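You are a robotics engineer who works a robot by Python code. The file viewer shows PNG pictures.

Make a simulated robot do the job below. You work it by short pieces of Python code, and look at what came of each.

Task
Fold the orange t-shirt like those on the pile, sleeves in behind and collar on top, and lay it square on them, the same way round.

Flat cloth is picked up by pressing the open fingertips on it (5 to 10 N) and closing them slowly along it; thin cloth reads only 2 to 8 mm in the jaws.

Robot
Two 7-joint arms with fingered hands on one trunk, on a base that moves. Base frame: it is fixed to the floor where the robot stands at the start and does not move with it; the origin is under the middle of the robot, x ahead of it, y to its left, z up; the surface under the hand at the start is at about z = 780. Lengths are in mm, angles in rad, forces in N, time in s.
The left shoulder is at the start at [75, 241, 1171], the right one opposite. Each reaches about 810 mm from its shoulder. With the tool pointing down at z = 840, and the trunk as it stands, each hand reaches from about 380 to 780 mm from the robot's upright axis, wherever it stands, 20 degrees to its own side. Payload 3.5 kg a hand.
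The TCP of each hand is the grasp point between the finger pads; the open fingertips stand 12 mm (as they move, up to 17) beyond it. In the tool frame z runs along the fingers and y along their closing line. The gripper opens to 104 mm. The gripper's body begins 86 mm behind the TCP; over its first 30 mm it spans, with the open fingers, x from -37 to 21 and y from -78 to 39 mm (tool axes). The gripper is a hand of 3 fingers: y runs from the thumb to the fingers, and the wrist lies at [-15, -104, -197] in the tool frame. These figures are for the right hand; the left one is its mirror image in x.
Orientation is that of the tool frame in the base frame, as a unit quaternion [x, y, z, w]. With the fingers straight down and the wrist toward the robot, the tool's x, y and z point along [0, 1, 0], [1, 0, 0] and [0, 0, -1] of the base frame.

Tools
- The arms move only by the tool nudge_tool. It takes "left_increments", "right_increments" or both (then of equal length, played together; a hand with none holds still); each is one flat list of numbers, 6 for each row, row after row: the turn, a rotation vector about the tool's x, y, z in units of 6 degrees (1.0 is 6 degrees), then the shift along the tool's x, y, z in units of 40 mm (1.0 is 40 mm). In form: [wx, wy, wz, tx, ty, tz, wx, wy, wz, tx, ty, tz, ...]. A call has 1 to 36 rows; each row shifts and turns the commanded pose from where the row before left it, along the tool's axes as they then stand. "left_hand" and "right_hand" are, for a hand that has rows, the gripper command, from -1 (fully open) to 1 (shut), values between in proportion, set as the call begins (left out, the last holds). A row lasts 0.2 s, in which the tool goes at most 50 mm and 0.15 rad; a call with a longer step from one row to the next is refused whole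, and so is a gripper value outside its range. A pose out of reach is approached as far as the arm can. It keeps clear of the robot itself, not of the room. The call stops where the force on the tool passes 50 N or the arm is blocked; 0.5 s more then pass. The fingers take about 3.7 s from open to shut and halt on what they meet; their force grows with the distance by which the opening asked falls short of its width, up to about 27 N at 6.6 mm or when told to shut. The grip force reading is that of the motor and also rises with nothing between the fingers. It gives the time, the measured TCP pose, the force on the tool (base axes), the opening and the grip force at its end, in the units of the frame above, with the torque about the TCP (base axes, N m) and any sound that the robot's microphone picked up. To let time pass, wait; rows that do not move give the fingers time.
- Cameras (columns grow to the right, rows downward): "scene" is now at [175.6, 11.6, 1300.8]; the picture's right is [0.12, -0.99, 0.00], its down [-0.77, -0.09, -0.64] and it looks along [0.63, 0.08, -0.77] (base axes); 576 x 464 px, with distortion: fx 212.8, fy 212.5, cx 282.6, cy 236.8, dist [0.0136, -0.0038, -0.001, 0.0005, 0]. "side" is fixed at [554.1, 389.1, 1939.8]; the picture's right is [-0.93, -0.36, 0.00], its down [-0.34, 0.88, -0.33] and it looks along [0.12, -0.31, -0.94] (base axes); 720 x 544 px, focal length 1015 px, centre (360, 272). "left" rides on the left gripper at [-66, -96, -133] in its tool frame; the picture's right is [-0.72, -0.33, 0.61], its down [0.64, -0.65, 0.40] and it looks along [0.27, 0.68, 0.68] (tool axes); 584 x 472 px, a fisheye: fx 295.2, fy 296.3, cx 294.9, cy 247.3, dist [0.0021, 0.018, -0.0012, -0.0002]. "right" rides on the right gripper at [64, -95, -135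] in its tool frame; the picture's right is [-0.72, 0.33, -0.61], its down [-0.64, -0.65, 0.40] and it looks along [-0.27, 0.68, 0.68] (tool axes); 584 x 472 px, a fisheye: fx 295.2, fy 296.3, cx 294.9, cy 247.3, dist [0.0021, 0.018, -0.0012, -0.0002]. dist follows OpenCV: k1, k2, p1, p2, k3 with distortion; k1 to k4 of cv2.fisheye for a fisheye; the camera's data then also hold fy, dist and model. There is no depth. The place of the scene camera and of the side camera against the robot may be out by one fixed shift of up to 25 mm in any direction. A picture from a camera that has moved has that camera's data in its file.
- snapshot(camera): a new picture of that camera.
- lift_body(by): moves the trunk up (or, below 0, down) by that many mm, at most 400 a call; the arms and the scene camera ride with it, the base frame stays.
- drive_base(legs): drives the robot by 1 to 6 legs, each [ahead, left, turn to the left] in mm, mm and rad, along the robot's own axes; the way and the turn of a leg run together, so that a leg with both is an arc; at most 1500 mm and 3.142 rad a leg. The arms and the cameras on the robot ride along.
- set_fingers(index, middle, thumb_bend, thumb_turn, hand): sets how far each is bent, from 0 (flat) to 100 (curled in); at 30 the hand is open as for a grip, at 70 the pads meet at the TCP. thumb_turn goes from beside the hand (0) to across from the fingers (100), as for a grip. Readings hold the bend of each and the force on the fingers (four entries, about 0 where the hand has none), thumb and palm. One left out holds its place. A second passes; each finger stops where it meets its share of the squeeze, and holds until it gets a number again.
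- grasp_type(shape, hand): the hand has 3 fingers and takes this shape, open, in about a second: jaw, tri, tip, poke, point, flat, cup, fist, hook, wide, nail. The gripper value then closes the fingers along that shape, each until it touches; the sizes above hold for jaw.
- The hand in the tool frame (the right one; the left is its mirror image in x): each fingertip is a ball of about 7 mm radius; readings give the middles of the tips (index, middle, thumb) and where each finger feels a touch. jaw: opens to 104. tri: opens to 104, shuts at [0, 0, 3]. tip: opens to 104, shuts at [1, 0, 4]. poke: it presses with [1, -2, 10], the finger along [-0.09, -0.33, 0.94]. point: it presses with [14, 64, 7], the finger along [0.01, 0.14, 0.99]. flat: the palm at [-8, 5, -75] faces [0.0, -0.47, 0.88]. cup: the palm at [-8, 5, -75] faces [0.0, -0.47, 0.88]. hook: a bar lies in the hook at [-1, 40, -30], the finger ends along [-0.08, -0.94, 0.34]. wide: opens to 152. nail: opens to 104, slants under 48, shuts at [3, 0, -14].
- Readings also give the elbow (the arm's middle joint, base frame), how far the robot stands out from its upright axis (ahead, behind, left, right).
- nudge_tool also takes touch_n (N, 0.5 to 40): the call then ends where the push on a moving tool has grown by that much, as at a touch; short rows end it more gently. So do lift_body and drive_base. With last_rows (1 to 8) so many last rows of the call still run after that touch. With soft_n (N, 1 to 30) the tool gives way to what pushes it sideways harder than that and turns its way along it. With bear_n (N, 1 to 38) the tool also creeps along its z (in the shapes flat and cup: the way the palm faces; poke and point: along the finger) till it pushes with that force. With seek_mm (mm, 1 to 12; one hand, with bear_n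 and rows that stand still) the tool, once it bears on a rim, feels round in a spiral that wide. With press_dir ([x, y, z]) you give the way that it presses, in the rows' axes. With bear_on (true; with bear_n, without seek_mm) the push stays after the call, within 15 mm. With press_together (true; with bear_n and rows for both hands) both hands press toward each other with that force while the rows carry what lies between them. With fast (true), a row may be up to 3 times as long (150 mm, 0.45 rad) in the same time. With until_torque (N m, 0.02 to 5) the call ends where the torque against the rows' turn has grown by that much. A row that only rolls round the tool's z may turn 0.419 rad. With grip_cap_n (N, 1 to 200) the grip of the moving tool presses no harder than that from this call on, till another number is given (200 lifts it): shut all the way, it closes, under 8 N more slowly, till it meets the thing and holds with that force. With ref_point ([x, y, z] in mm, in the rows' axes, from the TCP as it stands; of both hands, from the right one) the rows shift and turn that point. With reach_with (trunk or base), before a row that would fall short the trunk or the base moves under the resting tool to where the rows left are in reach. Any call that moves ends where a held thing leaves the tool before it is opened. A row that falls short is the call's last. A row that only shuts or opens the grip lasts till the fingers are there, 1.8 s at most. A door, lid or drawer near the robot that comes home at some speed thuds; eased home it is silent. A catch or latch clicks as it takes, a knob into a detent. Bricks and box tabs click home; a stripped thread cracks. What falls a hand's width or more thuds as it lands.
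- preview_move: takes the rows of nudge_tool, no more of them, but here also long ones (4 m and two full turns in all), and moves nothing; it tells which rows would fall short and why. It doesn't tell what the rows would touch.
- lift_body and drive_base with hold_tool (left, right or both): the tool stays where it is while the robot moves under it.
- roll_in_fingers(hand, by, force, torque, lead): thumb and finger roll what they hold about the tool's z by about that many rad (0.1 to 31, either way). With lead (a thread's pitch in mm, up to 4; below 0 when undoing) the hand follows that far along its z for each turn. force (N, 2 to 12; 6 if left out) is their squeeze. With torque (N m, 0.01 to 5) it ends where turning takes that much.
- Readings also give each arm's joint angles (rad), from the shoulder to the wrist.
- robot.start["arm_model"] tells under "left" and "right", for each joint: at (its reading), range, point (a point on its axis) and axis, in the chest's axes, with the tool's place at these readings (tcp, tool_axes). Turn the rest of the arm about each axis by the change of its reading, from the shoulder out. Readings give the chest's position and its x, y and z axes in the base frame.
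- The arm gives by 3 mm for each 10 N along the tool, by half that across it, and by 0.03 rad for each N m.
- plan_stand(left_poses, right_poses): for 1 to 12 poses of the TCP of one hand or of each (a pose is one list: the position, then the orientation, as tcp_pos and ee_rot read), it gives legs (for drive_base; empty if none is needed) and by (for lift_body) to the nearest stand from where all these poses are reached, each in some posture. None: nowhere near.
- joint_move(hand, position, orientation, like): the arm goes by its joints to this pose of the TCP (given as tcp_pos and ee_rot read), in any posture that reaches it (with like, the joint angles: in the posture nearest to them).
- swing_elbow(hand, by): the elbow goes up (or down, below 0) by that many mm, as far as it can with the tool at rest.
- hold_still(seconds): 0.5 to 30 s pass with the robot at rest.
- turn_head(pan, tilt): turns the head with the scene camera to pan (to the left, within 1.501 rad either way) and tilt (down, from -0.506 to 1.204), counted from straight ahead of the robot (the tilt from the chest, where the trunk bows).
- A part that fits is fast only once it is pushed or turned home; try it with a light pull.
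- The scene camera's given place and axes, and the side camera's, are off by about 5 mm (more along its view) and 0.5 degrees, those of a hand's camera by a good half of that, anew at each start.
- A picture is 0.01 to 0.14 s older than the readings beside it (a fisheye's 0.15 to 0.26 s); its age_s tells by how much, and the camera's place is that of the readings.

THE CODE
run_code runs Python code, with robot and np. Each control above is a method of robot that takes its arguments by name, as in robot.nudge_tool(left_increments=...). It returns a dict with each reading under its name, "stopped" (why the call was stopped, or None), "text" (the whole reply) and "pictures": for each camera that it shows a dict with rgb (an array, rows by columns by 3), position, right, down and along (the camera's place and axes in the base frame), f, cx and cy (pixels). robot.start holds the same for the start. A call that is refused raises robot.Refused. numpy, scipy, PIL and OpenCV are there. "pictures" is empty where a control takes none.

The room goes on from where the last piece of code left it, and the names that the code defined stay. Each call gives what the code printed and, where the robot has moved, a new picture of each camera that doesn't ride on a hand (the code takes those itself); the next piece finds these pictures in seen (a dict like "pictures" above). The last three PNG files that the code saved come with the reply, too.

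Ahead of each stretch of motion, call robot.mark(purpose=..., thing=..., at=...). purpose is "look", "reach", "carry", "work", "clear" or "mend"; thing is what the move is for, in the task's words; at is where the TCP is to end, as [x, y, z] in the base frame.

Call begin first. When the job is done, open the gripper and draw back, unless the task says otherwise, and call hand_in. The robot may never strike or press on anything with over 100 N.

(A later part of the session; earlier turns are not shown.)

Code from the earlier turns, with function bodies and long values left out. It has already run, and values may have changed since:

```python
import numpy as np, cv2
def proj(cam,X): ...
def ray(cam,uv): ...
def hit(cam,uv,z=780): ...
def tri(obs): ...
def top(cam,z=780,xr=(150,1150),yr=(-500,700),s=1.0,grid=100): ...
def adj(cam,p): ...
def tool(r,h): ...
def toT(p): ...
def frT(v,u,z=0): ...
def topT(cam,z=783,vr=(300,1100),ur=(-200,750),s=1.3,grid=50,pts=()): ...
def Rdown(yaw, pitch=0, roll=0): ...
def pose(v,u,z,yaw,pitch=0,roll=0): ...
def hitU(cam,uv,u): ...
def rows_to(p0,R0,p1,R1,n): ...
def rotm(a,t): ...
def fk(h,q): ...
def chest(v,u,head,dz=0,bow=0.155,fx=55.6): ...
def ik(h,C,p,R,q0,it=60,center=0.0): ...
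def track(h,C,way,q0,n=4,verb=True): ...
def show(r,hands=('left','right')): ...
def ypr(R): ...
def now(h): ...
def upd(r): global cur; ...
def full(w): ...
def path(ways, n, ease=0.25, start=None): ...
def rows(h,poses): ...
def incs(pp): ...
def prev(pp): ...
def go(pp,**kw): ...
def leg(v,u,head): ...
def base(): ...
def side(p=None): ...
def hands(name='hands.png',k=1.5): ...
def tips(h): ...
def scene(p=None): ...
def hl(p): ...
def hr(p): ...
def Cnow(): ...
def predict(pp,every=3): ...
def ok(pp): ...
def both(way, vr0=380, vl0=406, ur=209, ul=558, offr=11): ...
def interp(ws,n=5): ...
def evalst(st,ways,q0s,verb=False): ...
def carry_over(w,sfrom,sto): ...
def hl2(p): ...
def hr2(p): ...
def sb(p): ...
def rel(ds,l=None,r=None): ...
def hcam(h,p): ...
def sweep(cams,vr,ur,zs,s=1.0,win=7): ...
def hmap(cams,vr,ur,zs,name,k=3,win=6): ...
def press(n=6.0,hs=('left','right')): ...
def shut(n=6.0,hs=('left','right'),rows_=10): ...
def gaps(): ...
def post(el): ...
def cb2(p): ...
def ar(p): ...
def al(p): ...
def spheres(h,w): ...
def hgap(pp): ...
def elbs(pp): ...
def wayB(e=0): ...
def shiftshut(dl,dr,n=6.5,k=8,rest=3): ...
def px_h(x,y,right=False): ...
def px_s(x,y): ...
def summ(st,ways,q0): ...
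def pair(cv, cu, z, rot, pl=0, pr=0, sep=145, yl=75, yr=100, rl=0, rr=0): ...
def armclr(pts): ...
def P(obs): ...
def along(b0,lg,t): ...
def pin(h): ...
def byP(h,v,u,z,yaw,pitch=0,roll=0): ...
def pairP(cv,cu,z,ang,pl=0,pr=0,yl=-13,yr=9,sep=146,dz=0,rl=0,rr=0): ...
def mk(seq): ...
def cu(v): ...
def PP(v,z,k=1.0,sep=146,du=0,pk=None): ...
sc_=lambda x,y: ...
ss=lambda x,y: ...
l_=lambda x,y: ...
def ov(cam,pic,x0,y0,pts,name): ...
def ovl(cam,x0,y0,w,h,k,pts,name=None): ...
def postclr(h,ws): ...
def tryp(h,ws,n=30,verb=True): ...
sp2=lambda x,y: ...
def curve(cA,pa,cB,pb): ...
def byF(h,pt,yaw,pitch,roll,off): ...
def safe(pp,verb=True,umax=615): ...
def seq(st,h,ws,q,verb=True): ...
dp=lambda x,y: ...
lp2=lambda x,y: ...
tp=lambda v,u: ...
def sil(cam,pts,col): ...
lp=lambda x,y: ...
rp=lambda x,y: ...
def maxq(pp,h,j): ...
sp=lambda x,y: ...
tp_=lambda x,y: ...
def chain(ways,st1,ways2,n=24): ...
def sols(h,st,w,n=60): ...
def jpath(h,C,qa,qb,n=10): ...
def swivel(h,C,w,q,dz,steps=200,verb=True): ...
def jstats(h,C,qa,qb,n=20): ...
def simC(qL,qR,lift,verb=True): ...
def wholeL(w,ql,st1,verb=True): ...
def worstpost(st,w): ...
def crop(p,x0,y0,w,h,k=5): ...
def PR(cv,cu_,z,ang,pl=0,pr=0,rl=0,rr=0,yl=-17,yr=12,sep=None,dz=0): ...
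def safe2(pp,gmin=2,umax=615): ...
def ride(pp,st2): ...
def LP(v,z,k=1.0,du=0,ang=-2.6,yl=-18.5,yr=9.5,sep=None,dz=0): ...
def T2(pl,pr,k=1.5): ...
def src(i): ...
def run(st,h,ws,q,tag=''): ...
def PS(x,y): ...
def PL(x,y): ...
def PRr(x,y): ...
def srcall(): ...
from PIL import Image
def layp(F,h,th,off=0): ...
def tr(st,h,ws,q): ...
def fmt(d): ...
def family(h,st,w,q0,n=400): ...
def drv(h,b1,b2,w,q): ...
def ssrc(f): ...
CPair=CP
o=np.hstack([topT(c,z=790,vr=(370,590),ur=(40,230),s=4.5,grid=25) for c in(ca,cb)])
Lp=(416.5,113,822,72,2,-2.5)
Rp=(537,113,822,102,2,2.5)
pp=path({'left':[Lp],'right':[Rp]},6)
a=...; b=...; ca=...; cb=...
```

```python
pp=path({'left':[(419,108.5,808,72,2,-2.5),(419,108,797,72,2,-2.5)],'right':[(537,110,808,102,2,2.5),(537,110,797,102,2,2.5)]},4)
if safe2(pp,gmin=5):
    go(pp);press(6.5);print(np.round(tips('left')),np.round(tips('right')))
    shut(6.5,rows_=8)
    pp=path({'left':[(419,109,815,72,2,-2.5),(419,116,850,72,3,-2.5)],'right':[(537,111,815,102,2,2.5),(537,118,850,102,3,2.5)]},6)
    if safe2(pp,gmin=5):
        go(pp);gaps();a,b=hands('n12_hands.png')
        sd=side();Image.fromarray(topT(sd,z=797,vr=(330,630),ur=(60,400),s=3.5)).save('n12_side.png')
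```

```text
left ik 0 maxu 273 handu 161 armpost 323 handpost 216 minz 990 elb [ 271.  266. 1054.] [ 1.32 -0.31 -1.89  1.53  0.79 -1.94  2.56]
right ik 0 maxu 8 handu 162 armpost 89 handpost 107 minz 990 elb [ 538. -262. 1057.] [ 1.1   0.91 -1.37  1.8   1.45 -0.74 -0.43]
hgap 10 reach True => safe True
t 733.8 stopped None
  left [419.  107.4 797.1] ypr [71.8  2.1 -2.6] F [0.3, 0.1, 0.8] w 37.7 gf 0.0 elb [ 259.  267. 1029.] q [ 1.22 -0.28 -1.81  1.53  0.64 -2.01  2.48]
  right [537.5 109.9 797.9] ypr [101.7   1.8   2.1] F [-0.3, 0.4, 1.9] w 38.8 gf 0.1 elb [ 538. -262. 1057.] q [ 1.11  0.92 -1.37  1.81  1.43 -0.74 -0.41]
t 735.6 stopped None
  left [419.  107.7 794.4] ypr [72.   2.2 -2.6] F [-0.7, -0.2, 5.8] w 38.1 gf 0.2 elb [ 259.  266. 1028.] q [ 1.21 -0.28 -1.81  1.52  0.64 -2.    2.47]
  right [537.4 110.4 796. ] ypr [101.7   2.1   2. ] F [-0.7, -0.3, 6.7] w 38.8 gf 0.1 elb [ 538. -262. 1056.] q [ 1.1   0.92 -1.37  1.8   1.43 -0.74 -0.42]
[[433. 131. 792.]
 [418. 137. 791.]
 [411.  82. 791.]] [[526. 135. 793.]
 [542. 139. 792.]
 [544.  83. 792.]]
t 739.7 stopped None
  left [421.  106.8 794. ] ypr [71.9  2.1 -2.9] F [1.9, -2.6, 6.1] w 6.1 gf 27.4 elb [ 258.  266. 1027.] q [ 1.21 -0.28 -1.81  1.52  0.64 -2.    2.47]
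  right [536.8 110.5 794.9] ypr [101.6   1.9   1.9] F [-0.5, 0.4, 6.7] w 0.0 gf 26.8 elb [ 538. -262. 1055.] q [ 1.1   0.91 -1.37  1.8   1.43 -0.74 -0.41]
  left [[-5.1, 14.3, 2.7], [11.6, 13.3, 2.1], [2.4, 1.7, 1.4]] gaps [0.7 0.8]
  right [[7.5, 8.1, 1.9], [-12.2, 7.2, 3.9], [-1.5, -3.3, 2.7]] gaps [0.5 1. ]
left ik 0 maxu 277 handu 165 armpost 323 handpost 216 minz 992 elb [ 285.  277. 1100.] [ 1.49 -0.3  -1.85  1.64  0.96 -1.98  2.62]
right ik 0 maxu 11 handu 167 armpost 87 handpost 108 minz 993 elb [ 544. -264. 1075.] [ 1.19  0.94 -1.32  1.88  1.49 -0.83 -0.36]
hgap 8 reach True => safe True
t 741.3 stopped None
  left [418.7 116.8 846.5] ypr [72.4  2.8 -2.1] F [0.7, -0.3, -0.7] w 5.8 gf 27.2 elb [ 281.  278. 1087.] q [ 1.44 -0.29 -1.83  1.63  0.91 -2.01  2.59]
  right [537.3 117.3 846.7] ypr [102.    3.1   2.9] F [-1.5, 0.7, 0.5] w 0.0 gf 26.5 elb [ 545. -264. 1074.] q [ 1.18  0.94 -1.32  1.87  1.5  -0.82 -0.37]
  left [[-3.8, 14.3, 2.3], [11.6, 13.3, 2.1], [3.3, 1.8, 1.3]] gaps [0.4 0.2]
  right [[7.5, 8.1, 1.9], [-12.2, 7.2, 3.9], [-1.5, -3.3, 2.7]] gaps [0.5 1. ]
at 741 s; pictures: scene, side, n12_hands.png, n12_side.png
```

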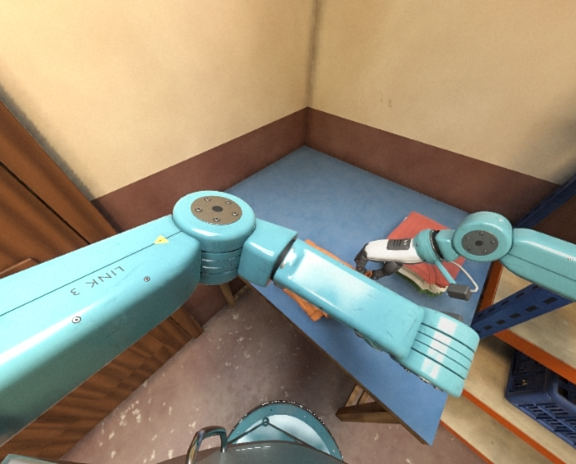

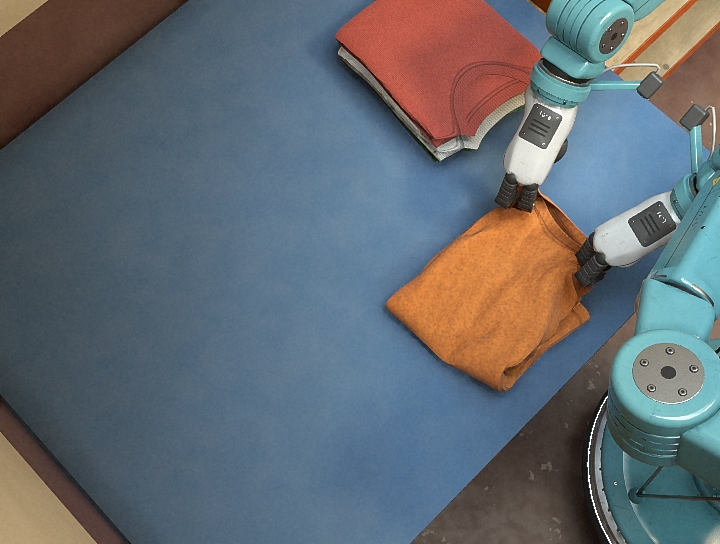

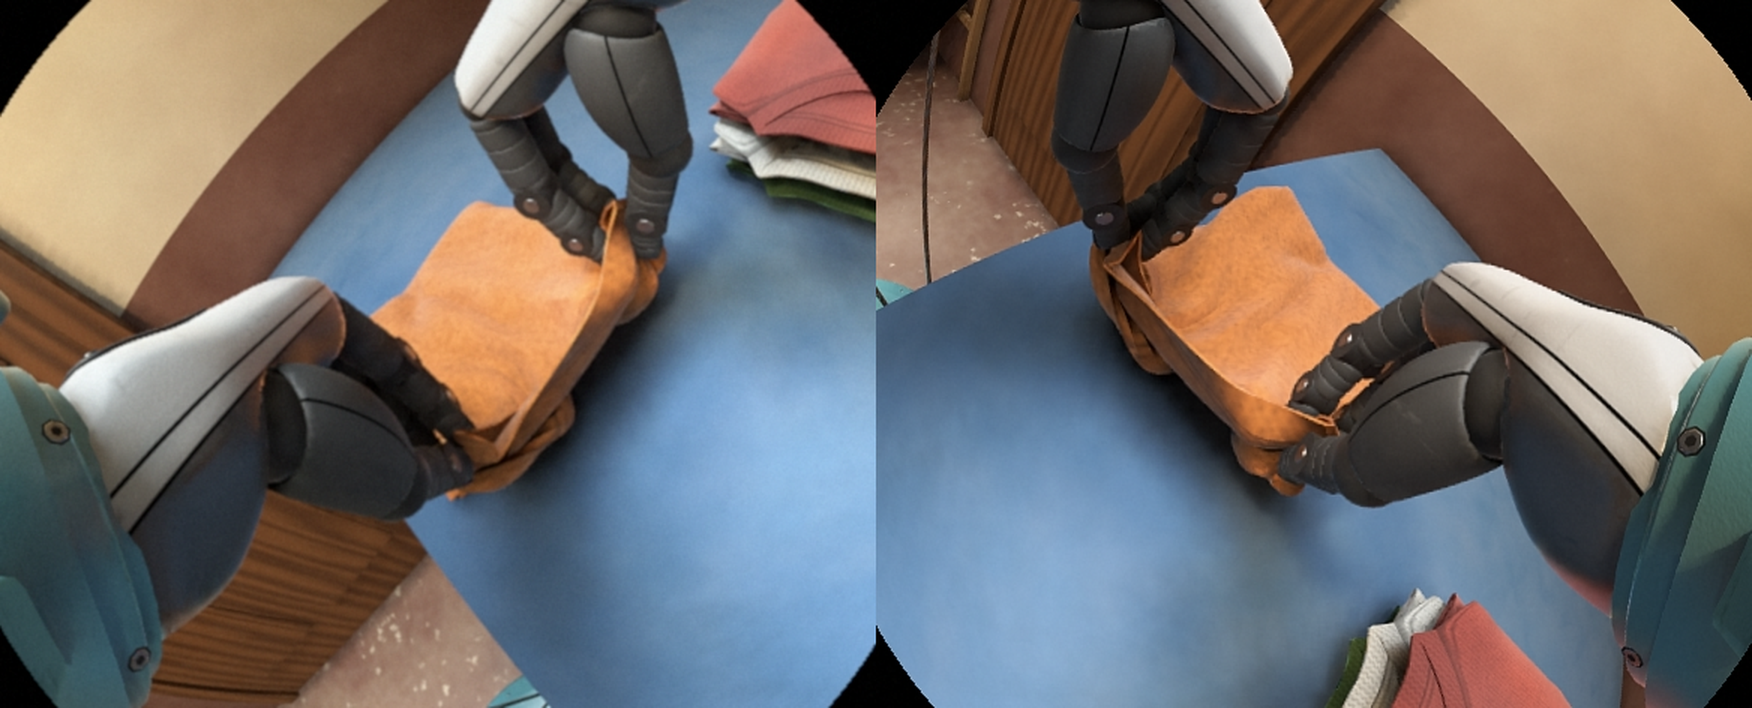

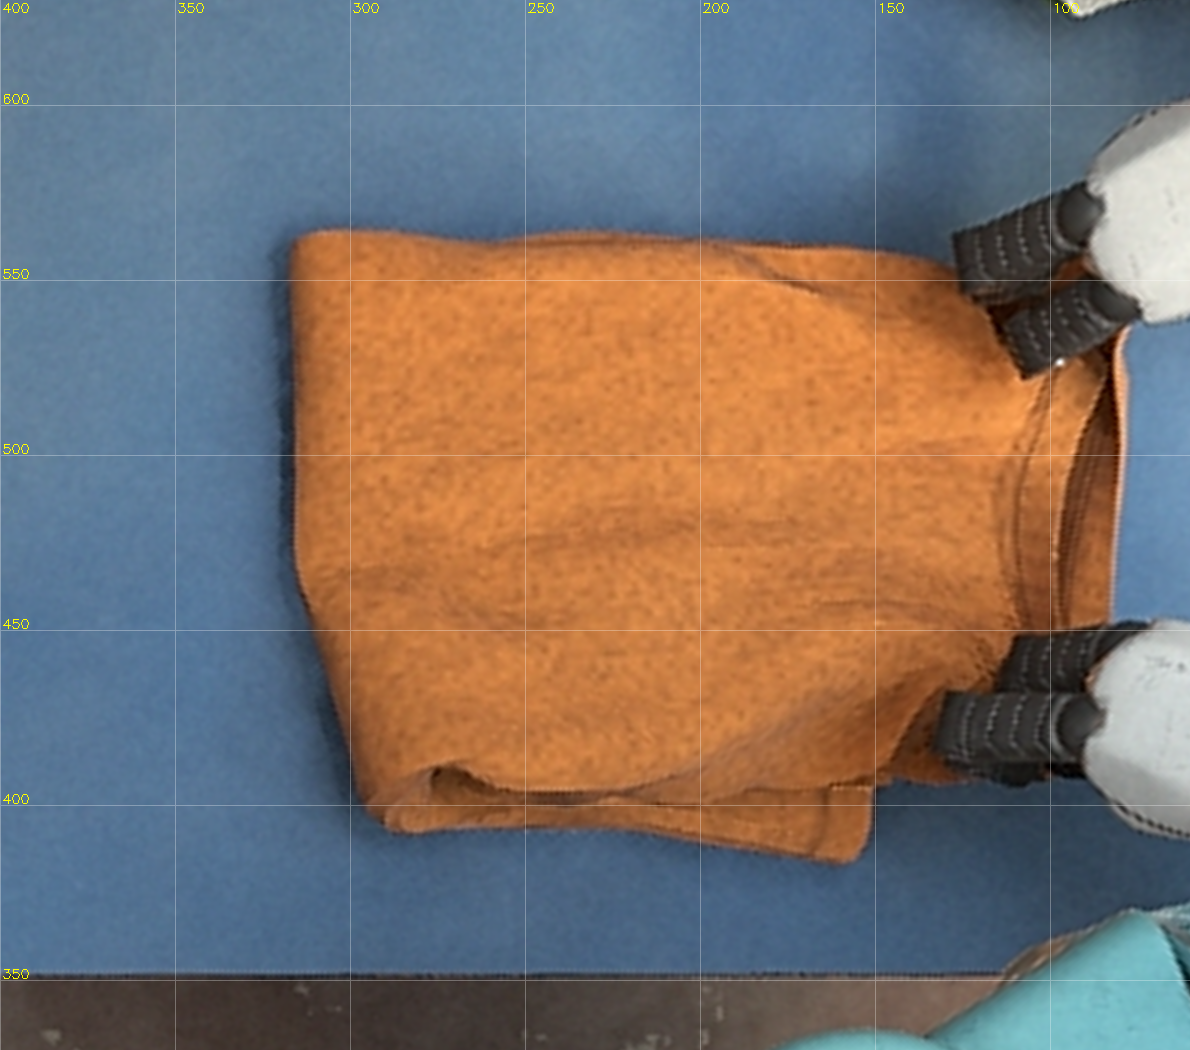

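```python
Image.fromarray(np.hstack([crop(a,270,115,200,230,4),crop(b,110,115,220,230,4)])).save('n12_zoom.png')
def CQ(u,z,p,dv=0,du=0): return np.array([419+dv,u-du,z,72,p,-2.5]),np.array([537+dv,u+du,z,102,p,2.5])
up=[CQ(150,905,5),CQ(215,965,8),CQ(290,990,10),CQ(350,985,12),CQ(372,958,12)]
pp=path(mk(up),18);safe2(pp,gmin=5);predict(pp,3);prev(pp)
```

```text
left ik 0 maxu 449 handu 412 armpost 326 handpost 221 minz 1043 elb [ 187.  449. 1220.] [ 1.93  0.36 -1.93  2.02  0.96 -1.78  2.32]
right ik 0 maxu 237 handu 412 armpost 81 handpost 111 minz 1042 elb [ 530.  -35. 1104.] [ 1.47  0.19 -1.24  1.1   1.58 -0.91 -0.42]
hgap 11 reach True => safe True
l [419. 131. 876.  72.   4.  -2.] e0 elb [ 288.  290. 1128.] u range -63 293 q4,6,7 [ 1.71 -1.98  2.64]
l [419. 170. 929.  72.   6.  -2.] e0 elb [ 282.  320. 1180.] u range -63 326 q4,6,7 [ 1.83 -1.98  2.63]
l [419. 223. 969.  72.   8.  -2.] e0 elb [ 261.  360. 1214.] u range -55 368 q4,6,7 [ 1.93 -1.97  2.55]
l [419. 287. 990.  72.  10.  -2.] e0 elb [ 228.  405. 1233.] u range -37 414 q4,6,7 [ 2.   -1.93  2.43]
l [419. 352. 984.  72.  12.  -2.] e0 elb [ 194.  440. 1234.] u range -9 451 q4,6,7 [ 2.03 -1.84  2.32]
l [419. 372. 958.  72.  12.  -2.] e0 elb [ 187.  449. 1220.] u range 3 461 q4,6,7 [ 2.02 -1.78  2.32]
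r [537. 131. 876. 102.   4.   3.] e0 elb [ 550. -256. 1082.] u range -256 118 q4,6,7 [ 1.89 -0.86 -0.32]
r [537. 170. 929. 102.   6.   2.] e0 elb [ 560. -225. 1095.] u range -226 122 q4,6,7 [ 1.85 -0.93 -0.25]
r [537. 223. 969. 102.   8.   2.] e0 elb [ 567. -177. 1106.] u range -180 124 q4,6,7 [ 1.73 -0.98 -0.22]
r [537. 287. 990. 102.  10.   2.] e0 elb [ 562. -116. 1115.] u range -121 123 q4,6,7 [ 1.51 -0.98 -0.24]
r [537. 352. 984. 102.  12.   2.] e0 elb [ 543.  -56. 1114.] u range -60 121 q4,6,7 [ 1.23 -0.94 -0.34]
r [537. 372. 958. 102.  12.   2.] e0 elb [ 530.  -35. 1104.] u range -38 118 q4,6,7 [ 1.1  -0.91 -0.42]
left_increments max step 23.6 mm 0.9 deg
right_increments max step 23.6 mm 0.9 deg
every row is in reach
at 741 s; pictures: scene, side, n12_zoom.png
```

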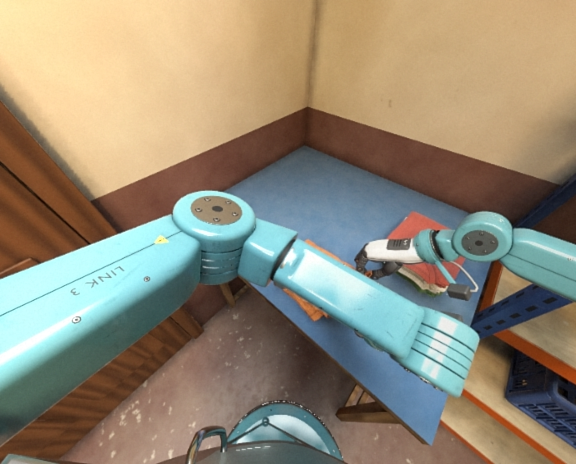

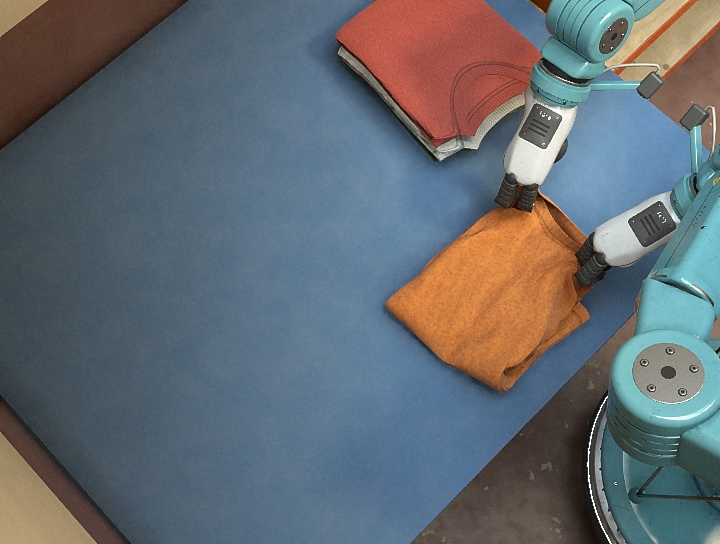

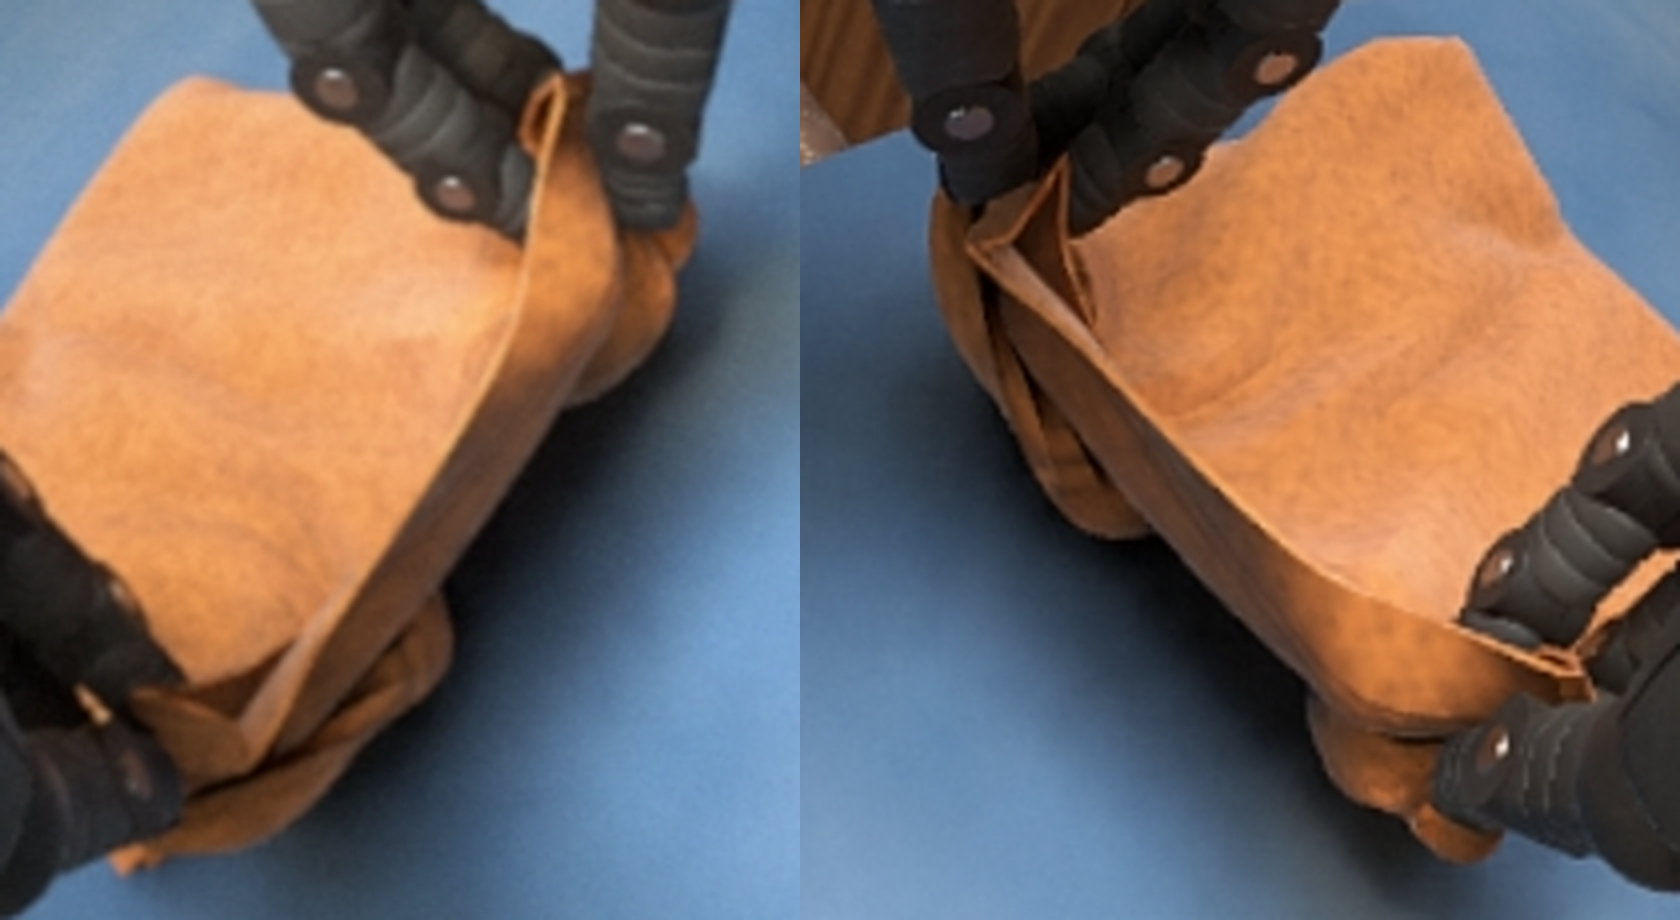

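```python
def CQ(u,z,p,dv=0,du=0,dz=0): return np.array([419+dv,u-du,z-dz,72,p,-2.5]),np.array([537+dv,u+du,z+dz,102,p,2.5])
up=[CQ(152,897,5,0,-2,2),CQ(215,955,8,0,-2,4),CQ(290,978,10,0,-1,5),CQ(345,975,12,0,0,5)]
pp=path(mk(up),16)
if safe2(pp,gmin=5):
    go(pp);a,b=hands('n13_hands.png')
    sd=side();Image.fromarray(topT(sd,z=790,vr=(330,630),ur=(90,430),s=3.5)).save('n13_side.png')
    sc=robot.snapshot(camera='scene')['pictures']['scene'];Image.fromarray(crop(sc,210,150,200,200,5)).save('n13_sc.png')
```

```text
left ik 0 maxu 436 handu 385 armpost 327 handpost 221 minz 1042 elb [ 201.  436. 1223.] [ 1.93  0.3  -1.88  2.02  1.01 -1.85  2.35]
right ik 0 maxu 210 handu 385 armpost 81 handpost 111 minz 1042 elb [ 545.  -64. 1111.] [ 1.49  0.3  -1.24  1.27  1.57 -0.94 -0.34]
hgap 11 reach True => safe True
t 745.0 stopped None
  left [419.3 345.3 970.1] ypr [71.9 11.8 -2.7] F [1.0, -0.3, -0.1] w 6.1 gf 26.8 elb [ 203.  425. 1253.] q [ 2.04  0.26 -2.    2.02  1.09 -1.74  2.41]
  right [536.8 345.8 979.2] ypr [102.   11.6   2.5] F [-0.3, 0.8, 0.1] w 0.0 gf 27.0 elb [ 544.  -61. 1110.] q [ 1.48  0.29 -1.23  1.26  1.56 -0.95 -0.34]
at 745 s; pictures: scene, side, n13_hands.png, n13_side.png, n13_sc.png
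```

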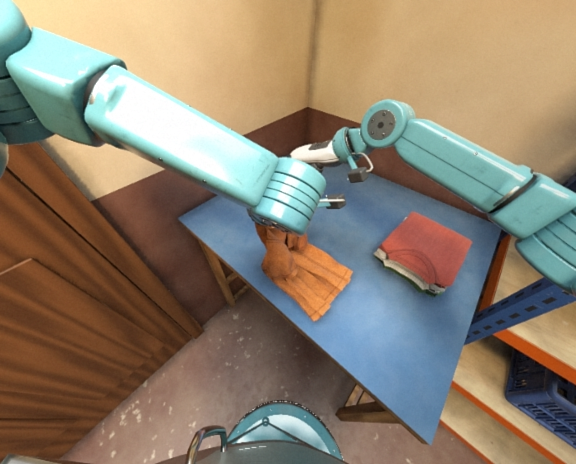

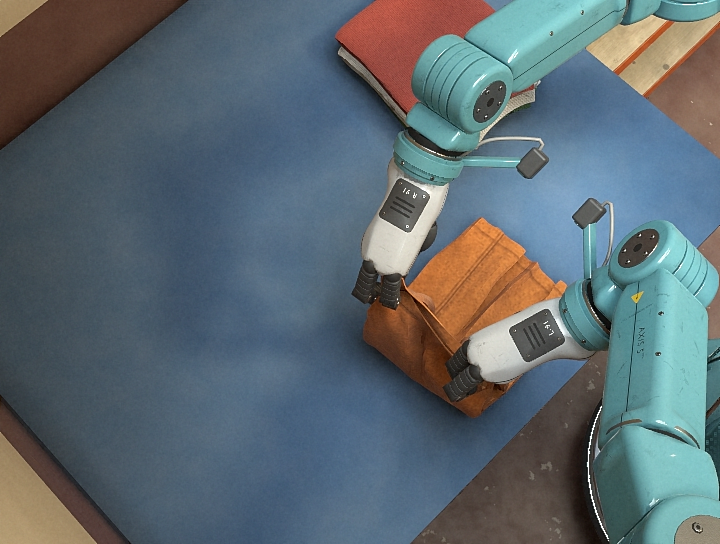

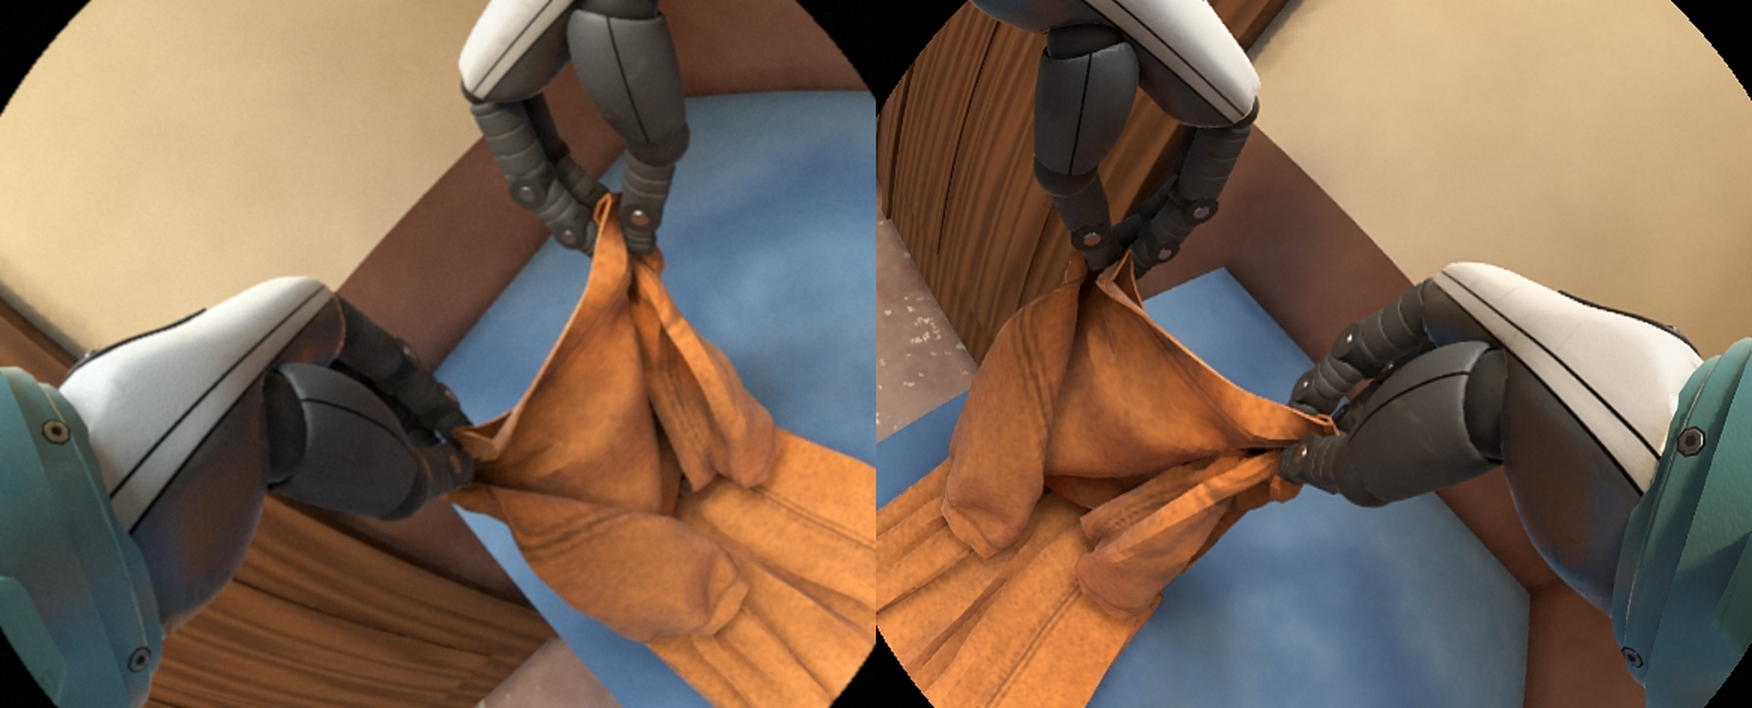

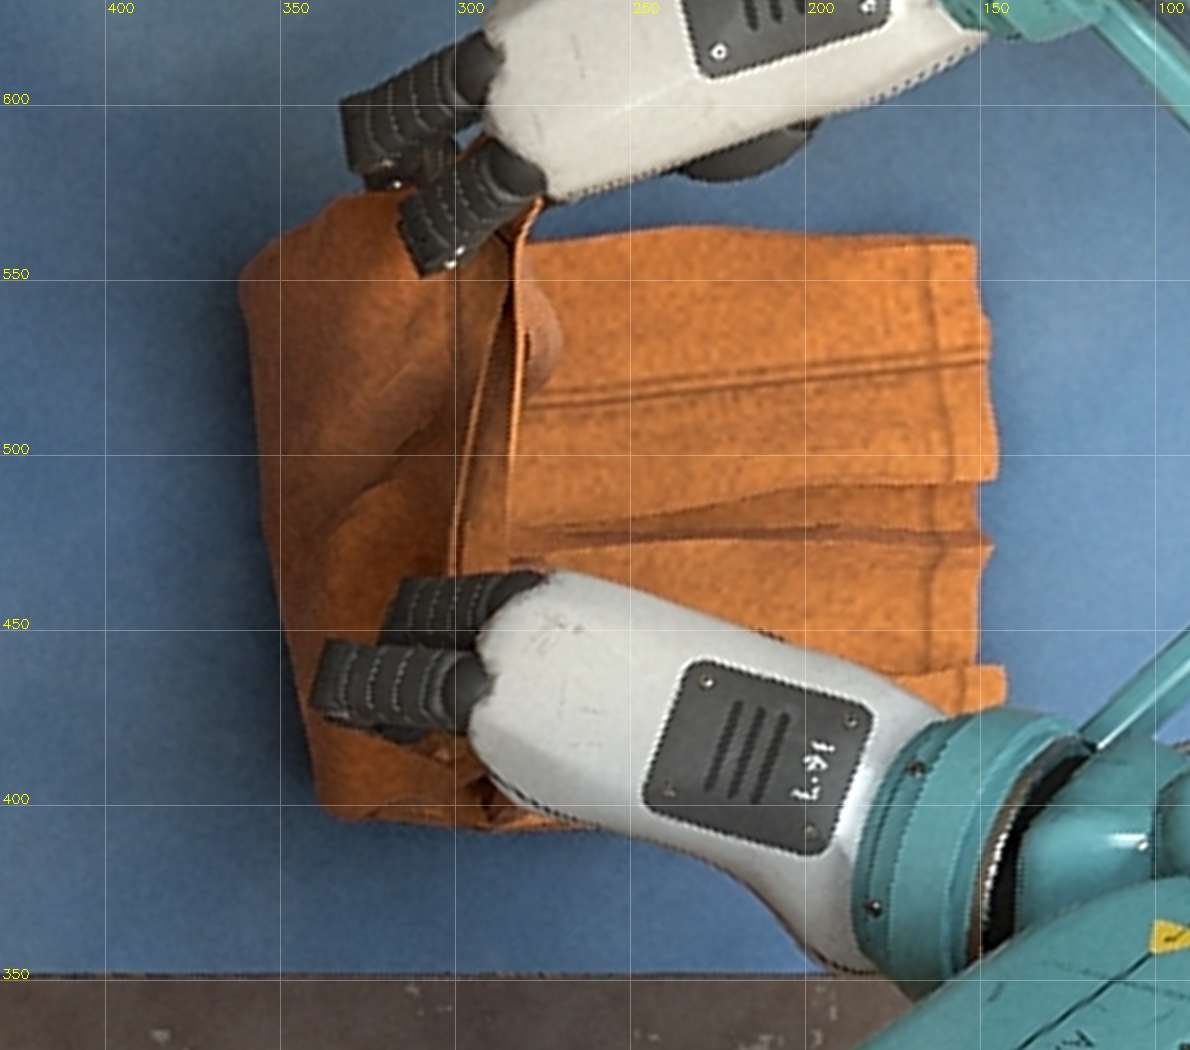

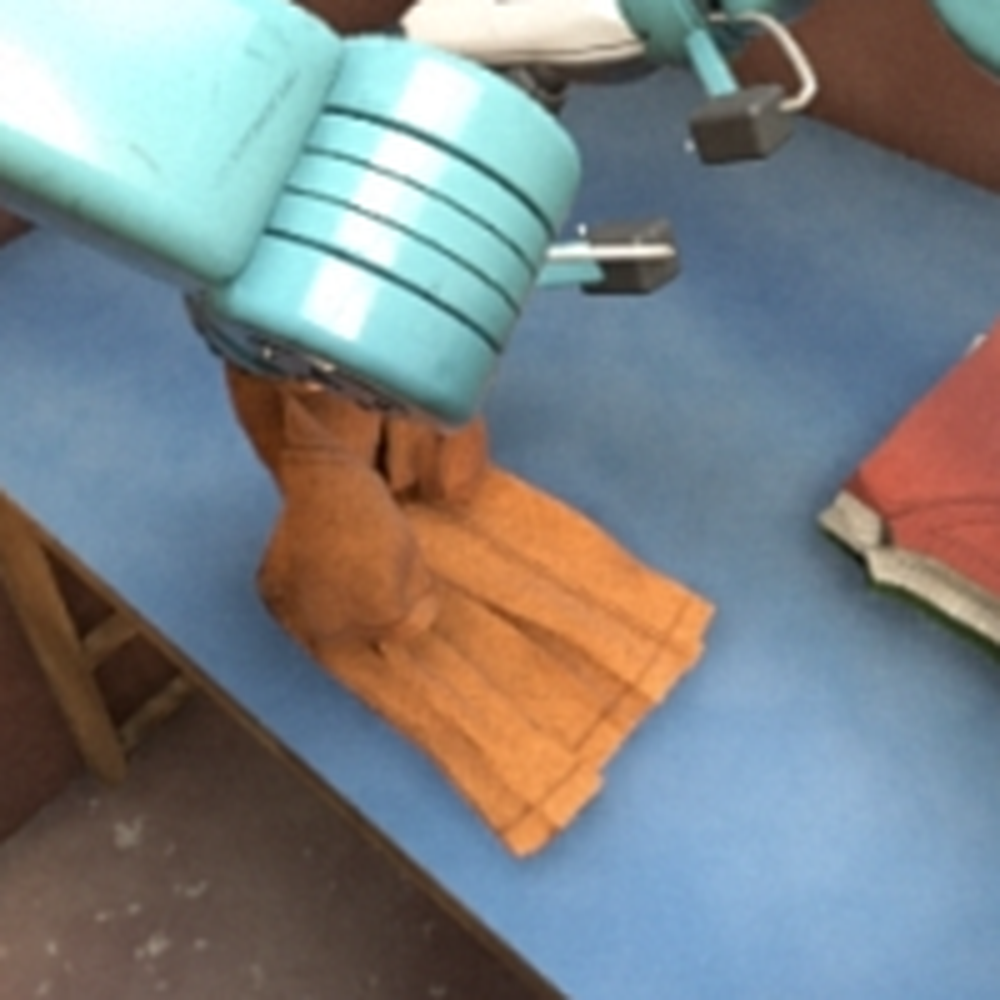

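```python
def HP(ul,zl,ur,zr,p,dv=0): return np.array([419+dv,ul,zl,72,p,-2.5]),np.array([537+dv,ur,zr,102,p,2.5])
pp1=path(mk([HP(366,956,358,974,12)]),3)
st={h:pp1[h][-1] for h in pp1}
pp2=path(mk([HP(328,952,322,969,12),HP(270,927,262,941,11),HP(218,880,207,887,9,-1),HP(192,842,180,843,7,-1)]),15,start=st)
pp={h:np.vstack([pp1[h],pp2[h]]) for h in pp1}
if safe2(pp,gmin=5):
    go(pp);a,b=hands('n14_hands.png')
    sd=side();Image.fromarray(topT(sd,z=797,vr=(330,630),ur=(80,420),s=3.5)).save('n14_side.png')
```

```text
left ik 0 maxu 435 handu 406 armpost 364 handpost 263 minz 1024 elb [ 283.  316. 1152.] [ 1.7  -0.19 -2.05  1.76  1.06 -1.78  2.71]
right ik 0 maxu 223 handu 398 armpost 88 handpost 156 minz 1025 elb [ 547. -216. 1054.] [ 1.17  0.77 -1.3   1.73  1.46 -0.78 -0.38]
hgap 16 reach True => safe True
t 749.7 stopped None
  left [417.7 192.9 841.3] ypr [72.1  7.4 -2.6] F [1.1, -0.1, 0.2] w 6.1 gf 27.1 elb [ 263.  334. 1086.] q [ 1.46 -0.1  -1.86  1.76  0.8  -2.01  2.54]
  right [536.  180.5 842.9] ypr [101.8   7.3   2.6] F [-0.5, 0.8, 0.3] w 0.0 gf 27.5 elb [ 548. -215. 1054.] q [ 1.17  0.77 -1.3   1.73  1.47 -0.78 -0.37]
at 750 s; pictures: scene, side, n14_hands.png, n14_side.png
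```

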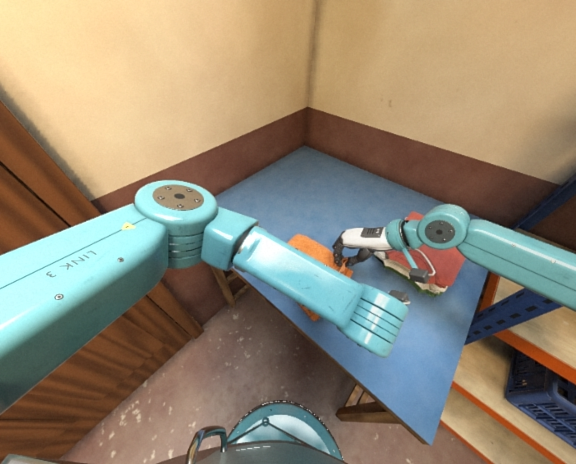

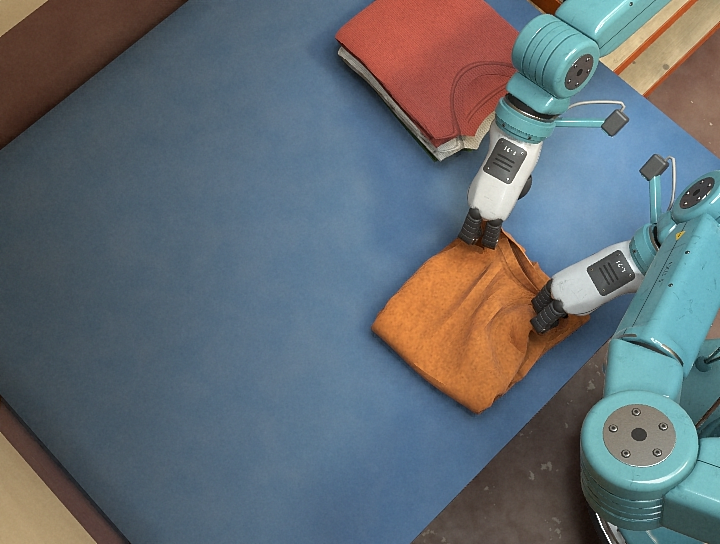

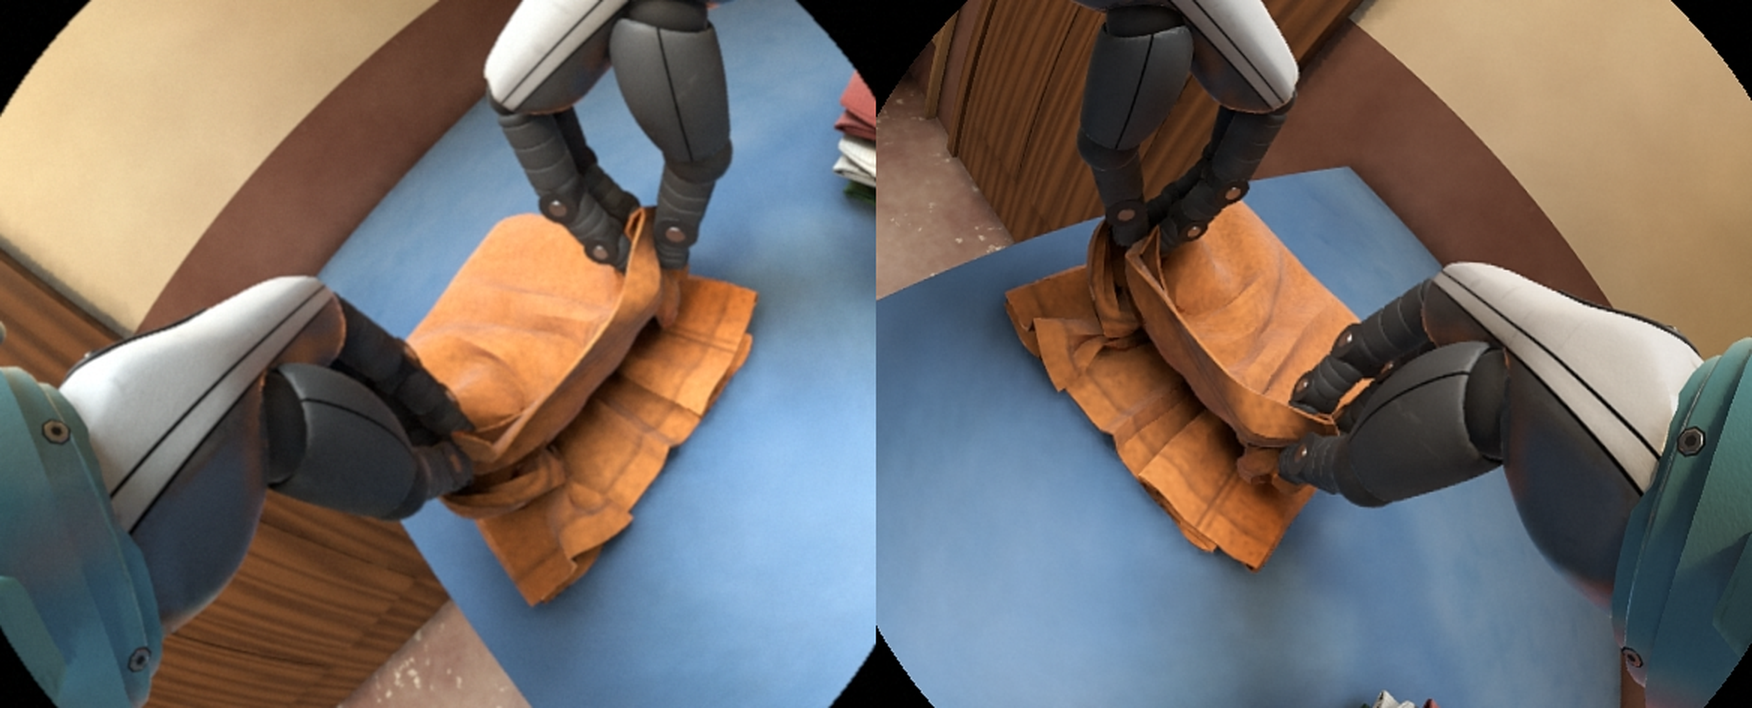

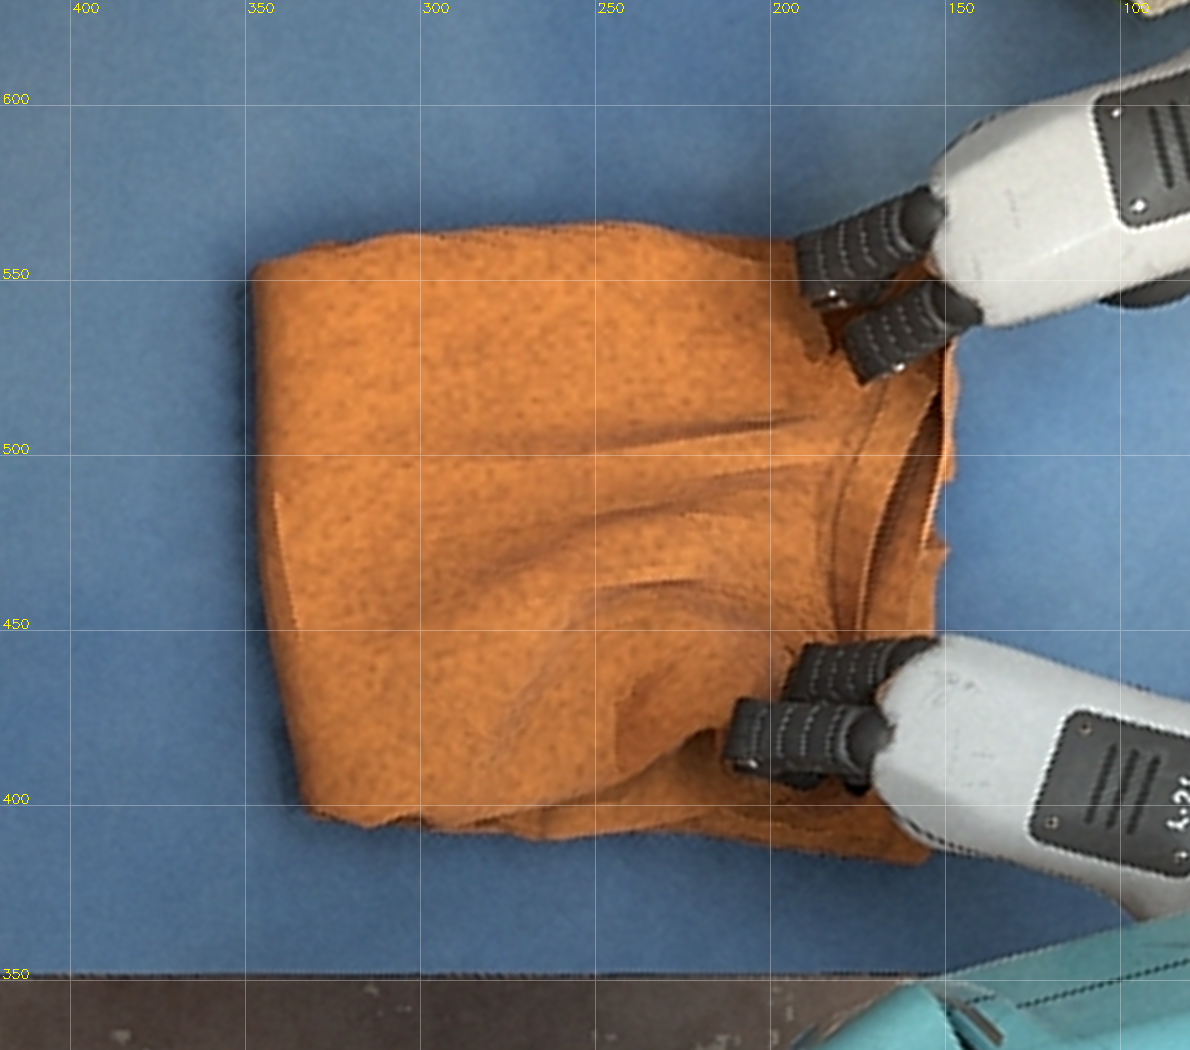

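```python
pp=path(mk([HP(183,826,168,827,5,-3),HP(180,813,163,813,4,-3)]),5)
if safe2(pp,gmin=5):
    go(pp)
    a,b=hands('n15_hands.png')
    sd=side();Image.fromarray(topT(sd,z=797,vr=(330,630),ur=(80,420),s=3.5)).save('n15_side.png')
```

```text
left ik 0 maxu 332 handu 235 armpost 361 handpost 260 minz 1002 elb [ 263.  328. 1078.] [ 1.43 -0.12 -1.91  1.72  0.81 -1.92  2.56]
right ik 0 maxu 58 handu 223 armpost 92 handpost 150 minz 1002 elb [ 544. -221. 1048.] [ 1.14  0.78 -1.34  1.72  1.42 -0.78 -0.37]
hgap 14 reach True => safe True
t 751.0 stopped None
  left [415.9 179.5 812.8] ypr [72.1  3.9 -2.3] F [1.0, -0.3, 0.8] w 6.1 gf 26.9 elb [ 249.  329. 1046.] q [ 1.31 -0.08 -1.8   1.71  0.66 -2.01  2.45]
  right [533.9 162.8 813.2] ypr [102.1   4.    2.5] F [-1.1, 1.3, 1.3] w 0.0 gf 26.4 elb [ 543. -221. 1048.] q [ 1.14  0.78 -1.34  1.72  1.43 -0.78 -0.38]
at 751 s; pictures: scene, side, n15_hands.png, n15_side.png
```

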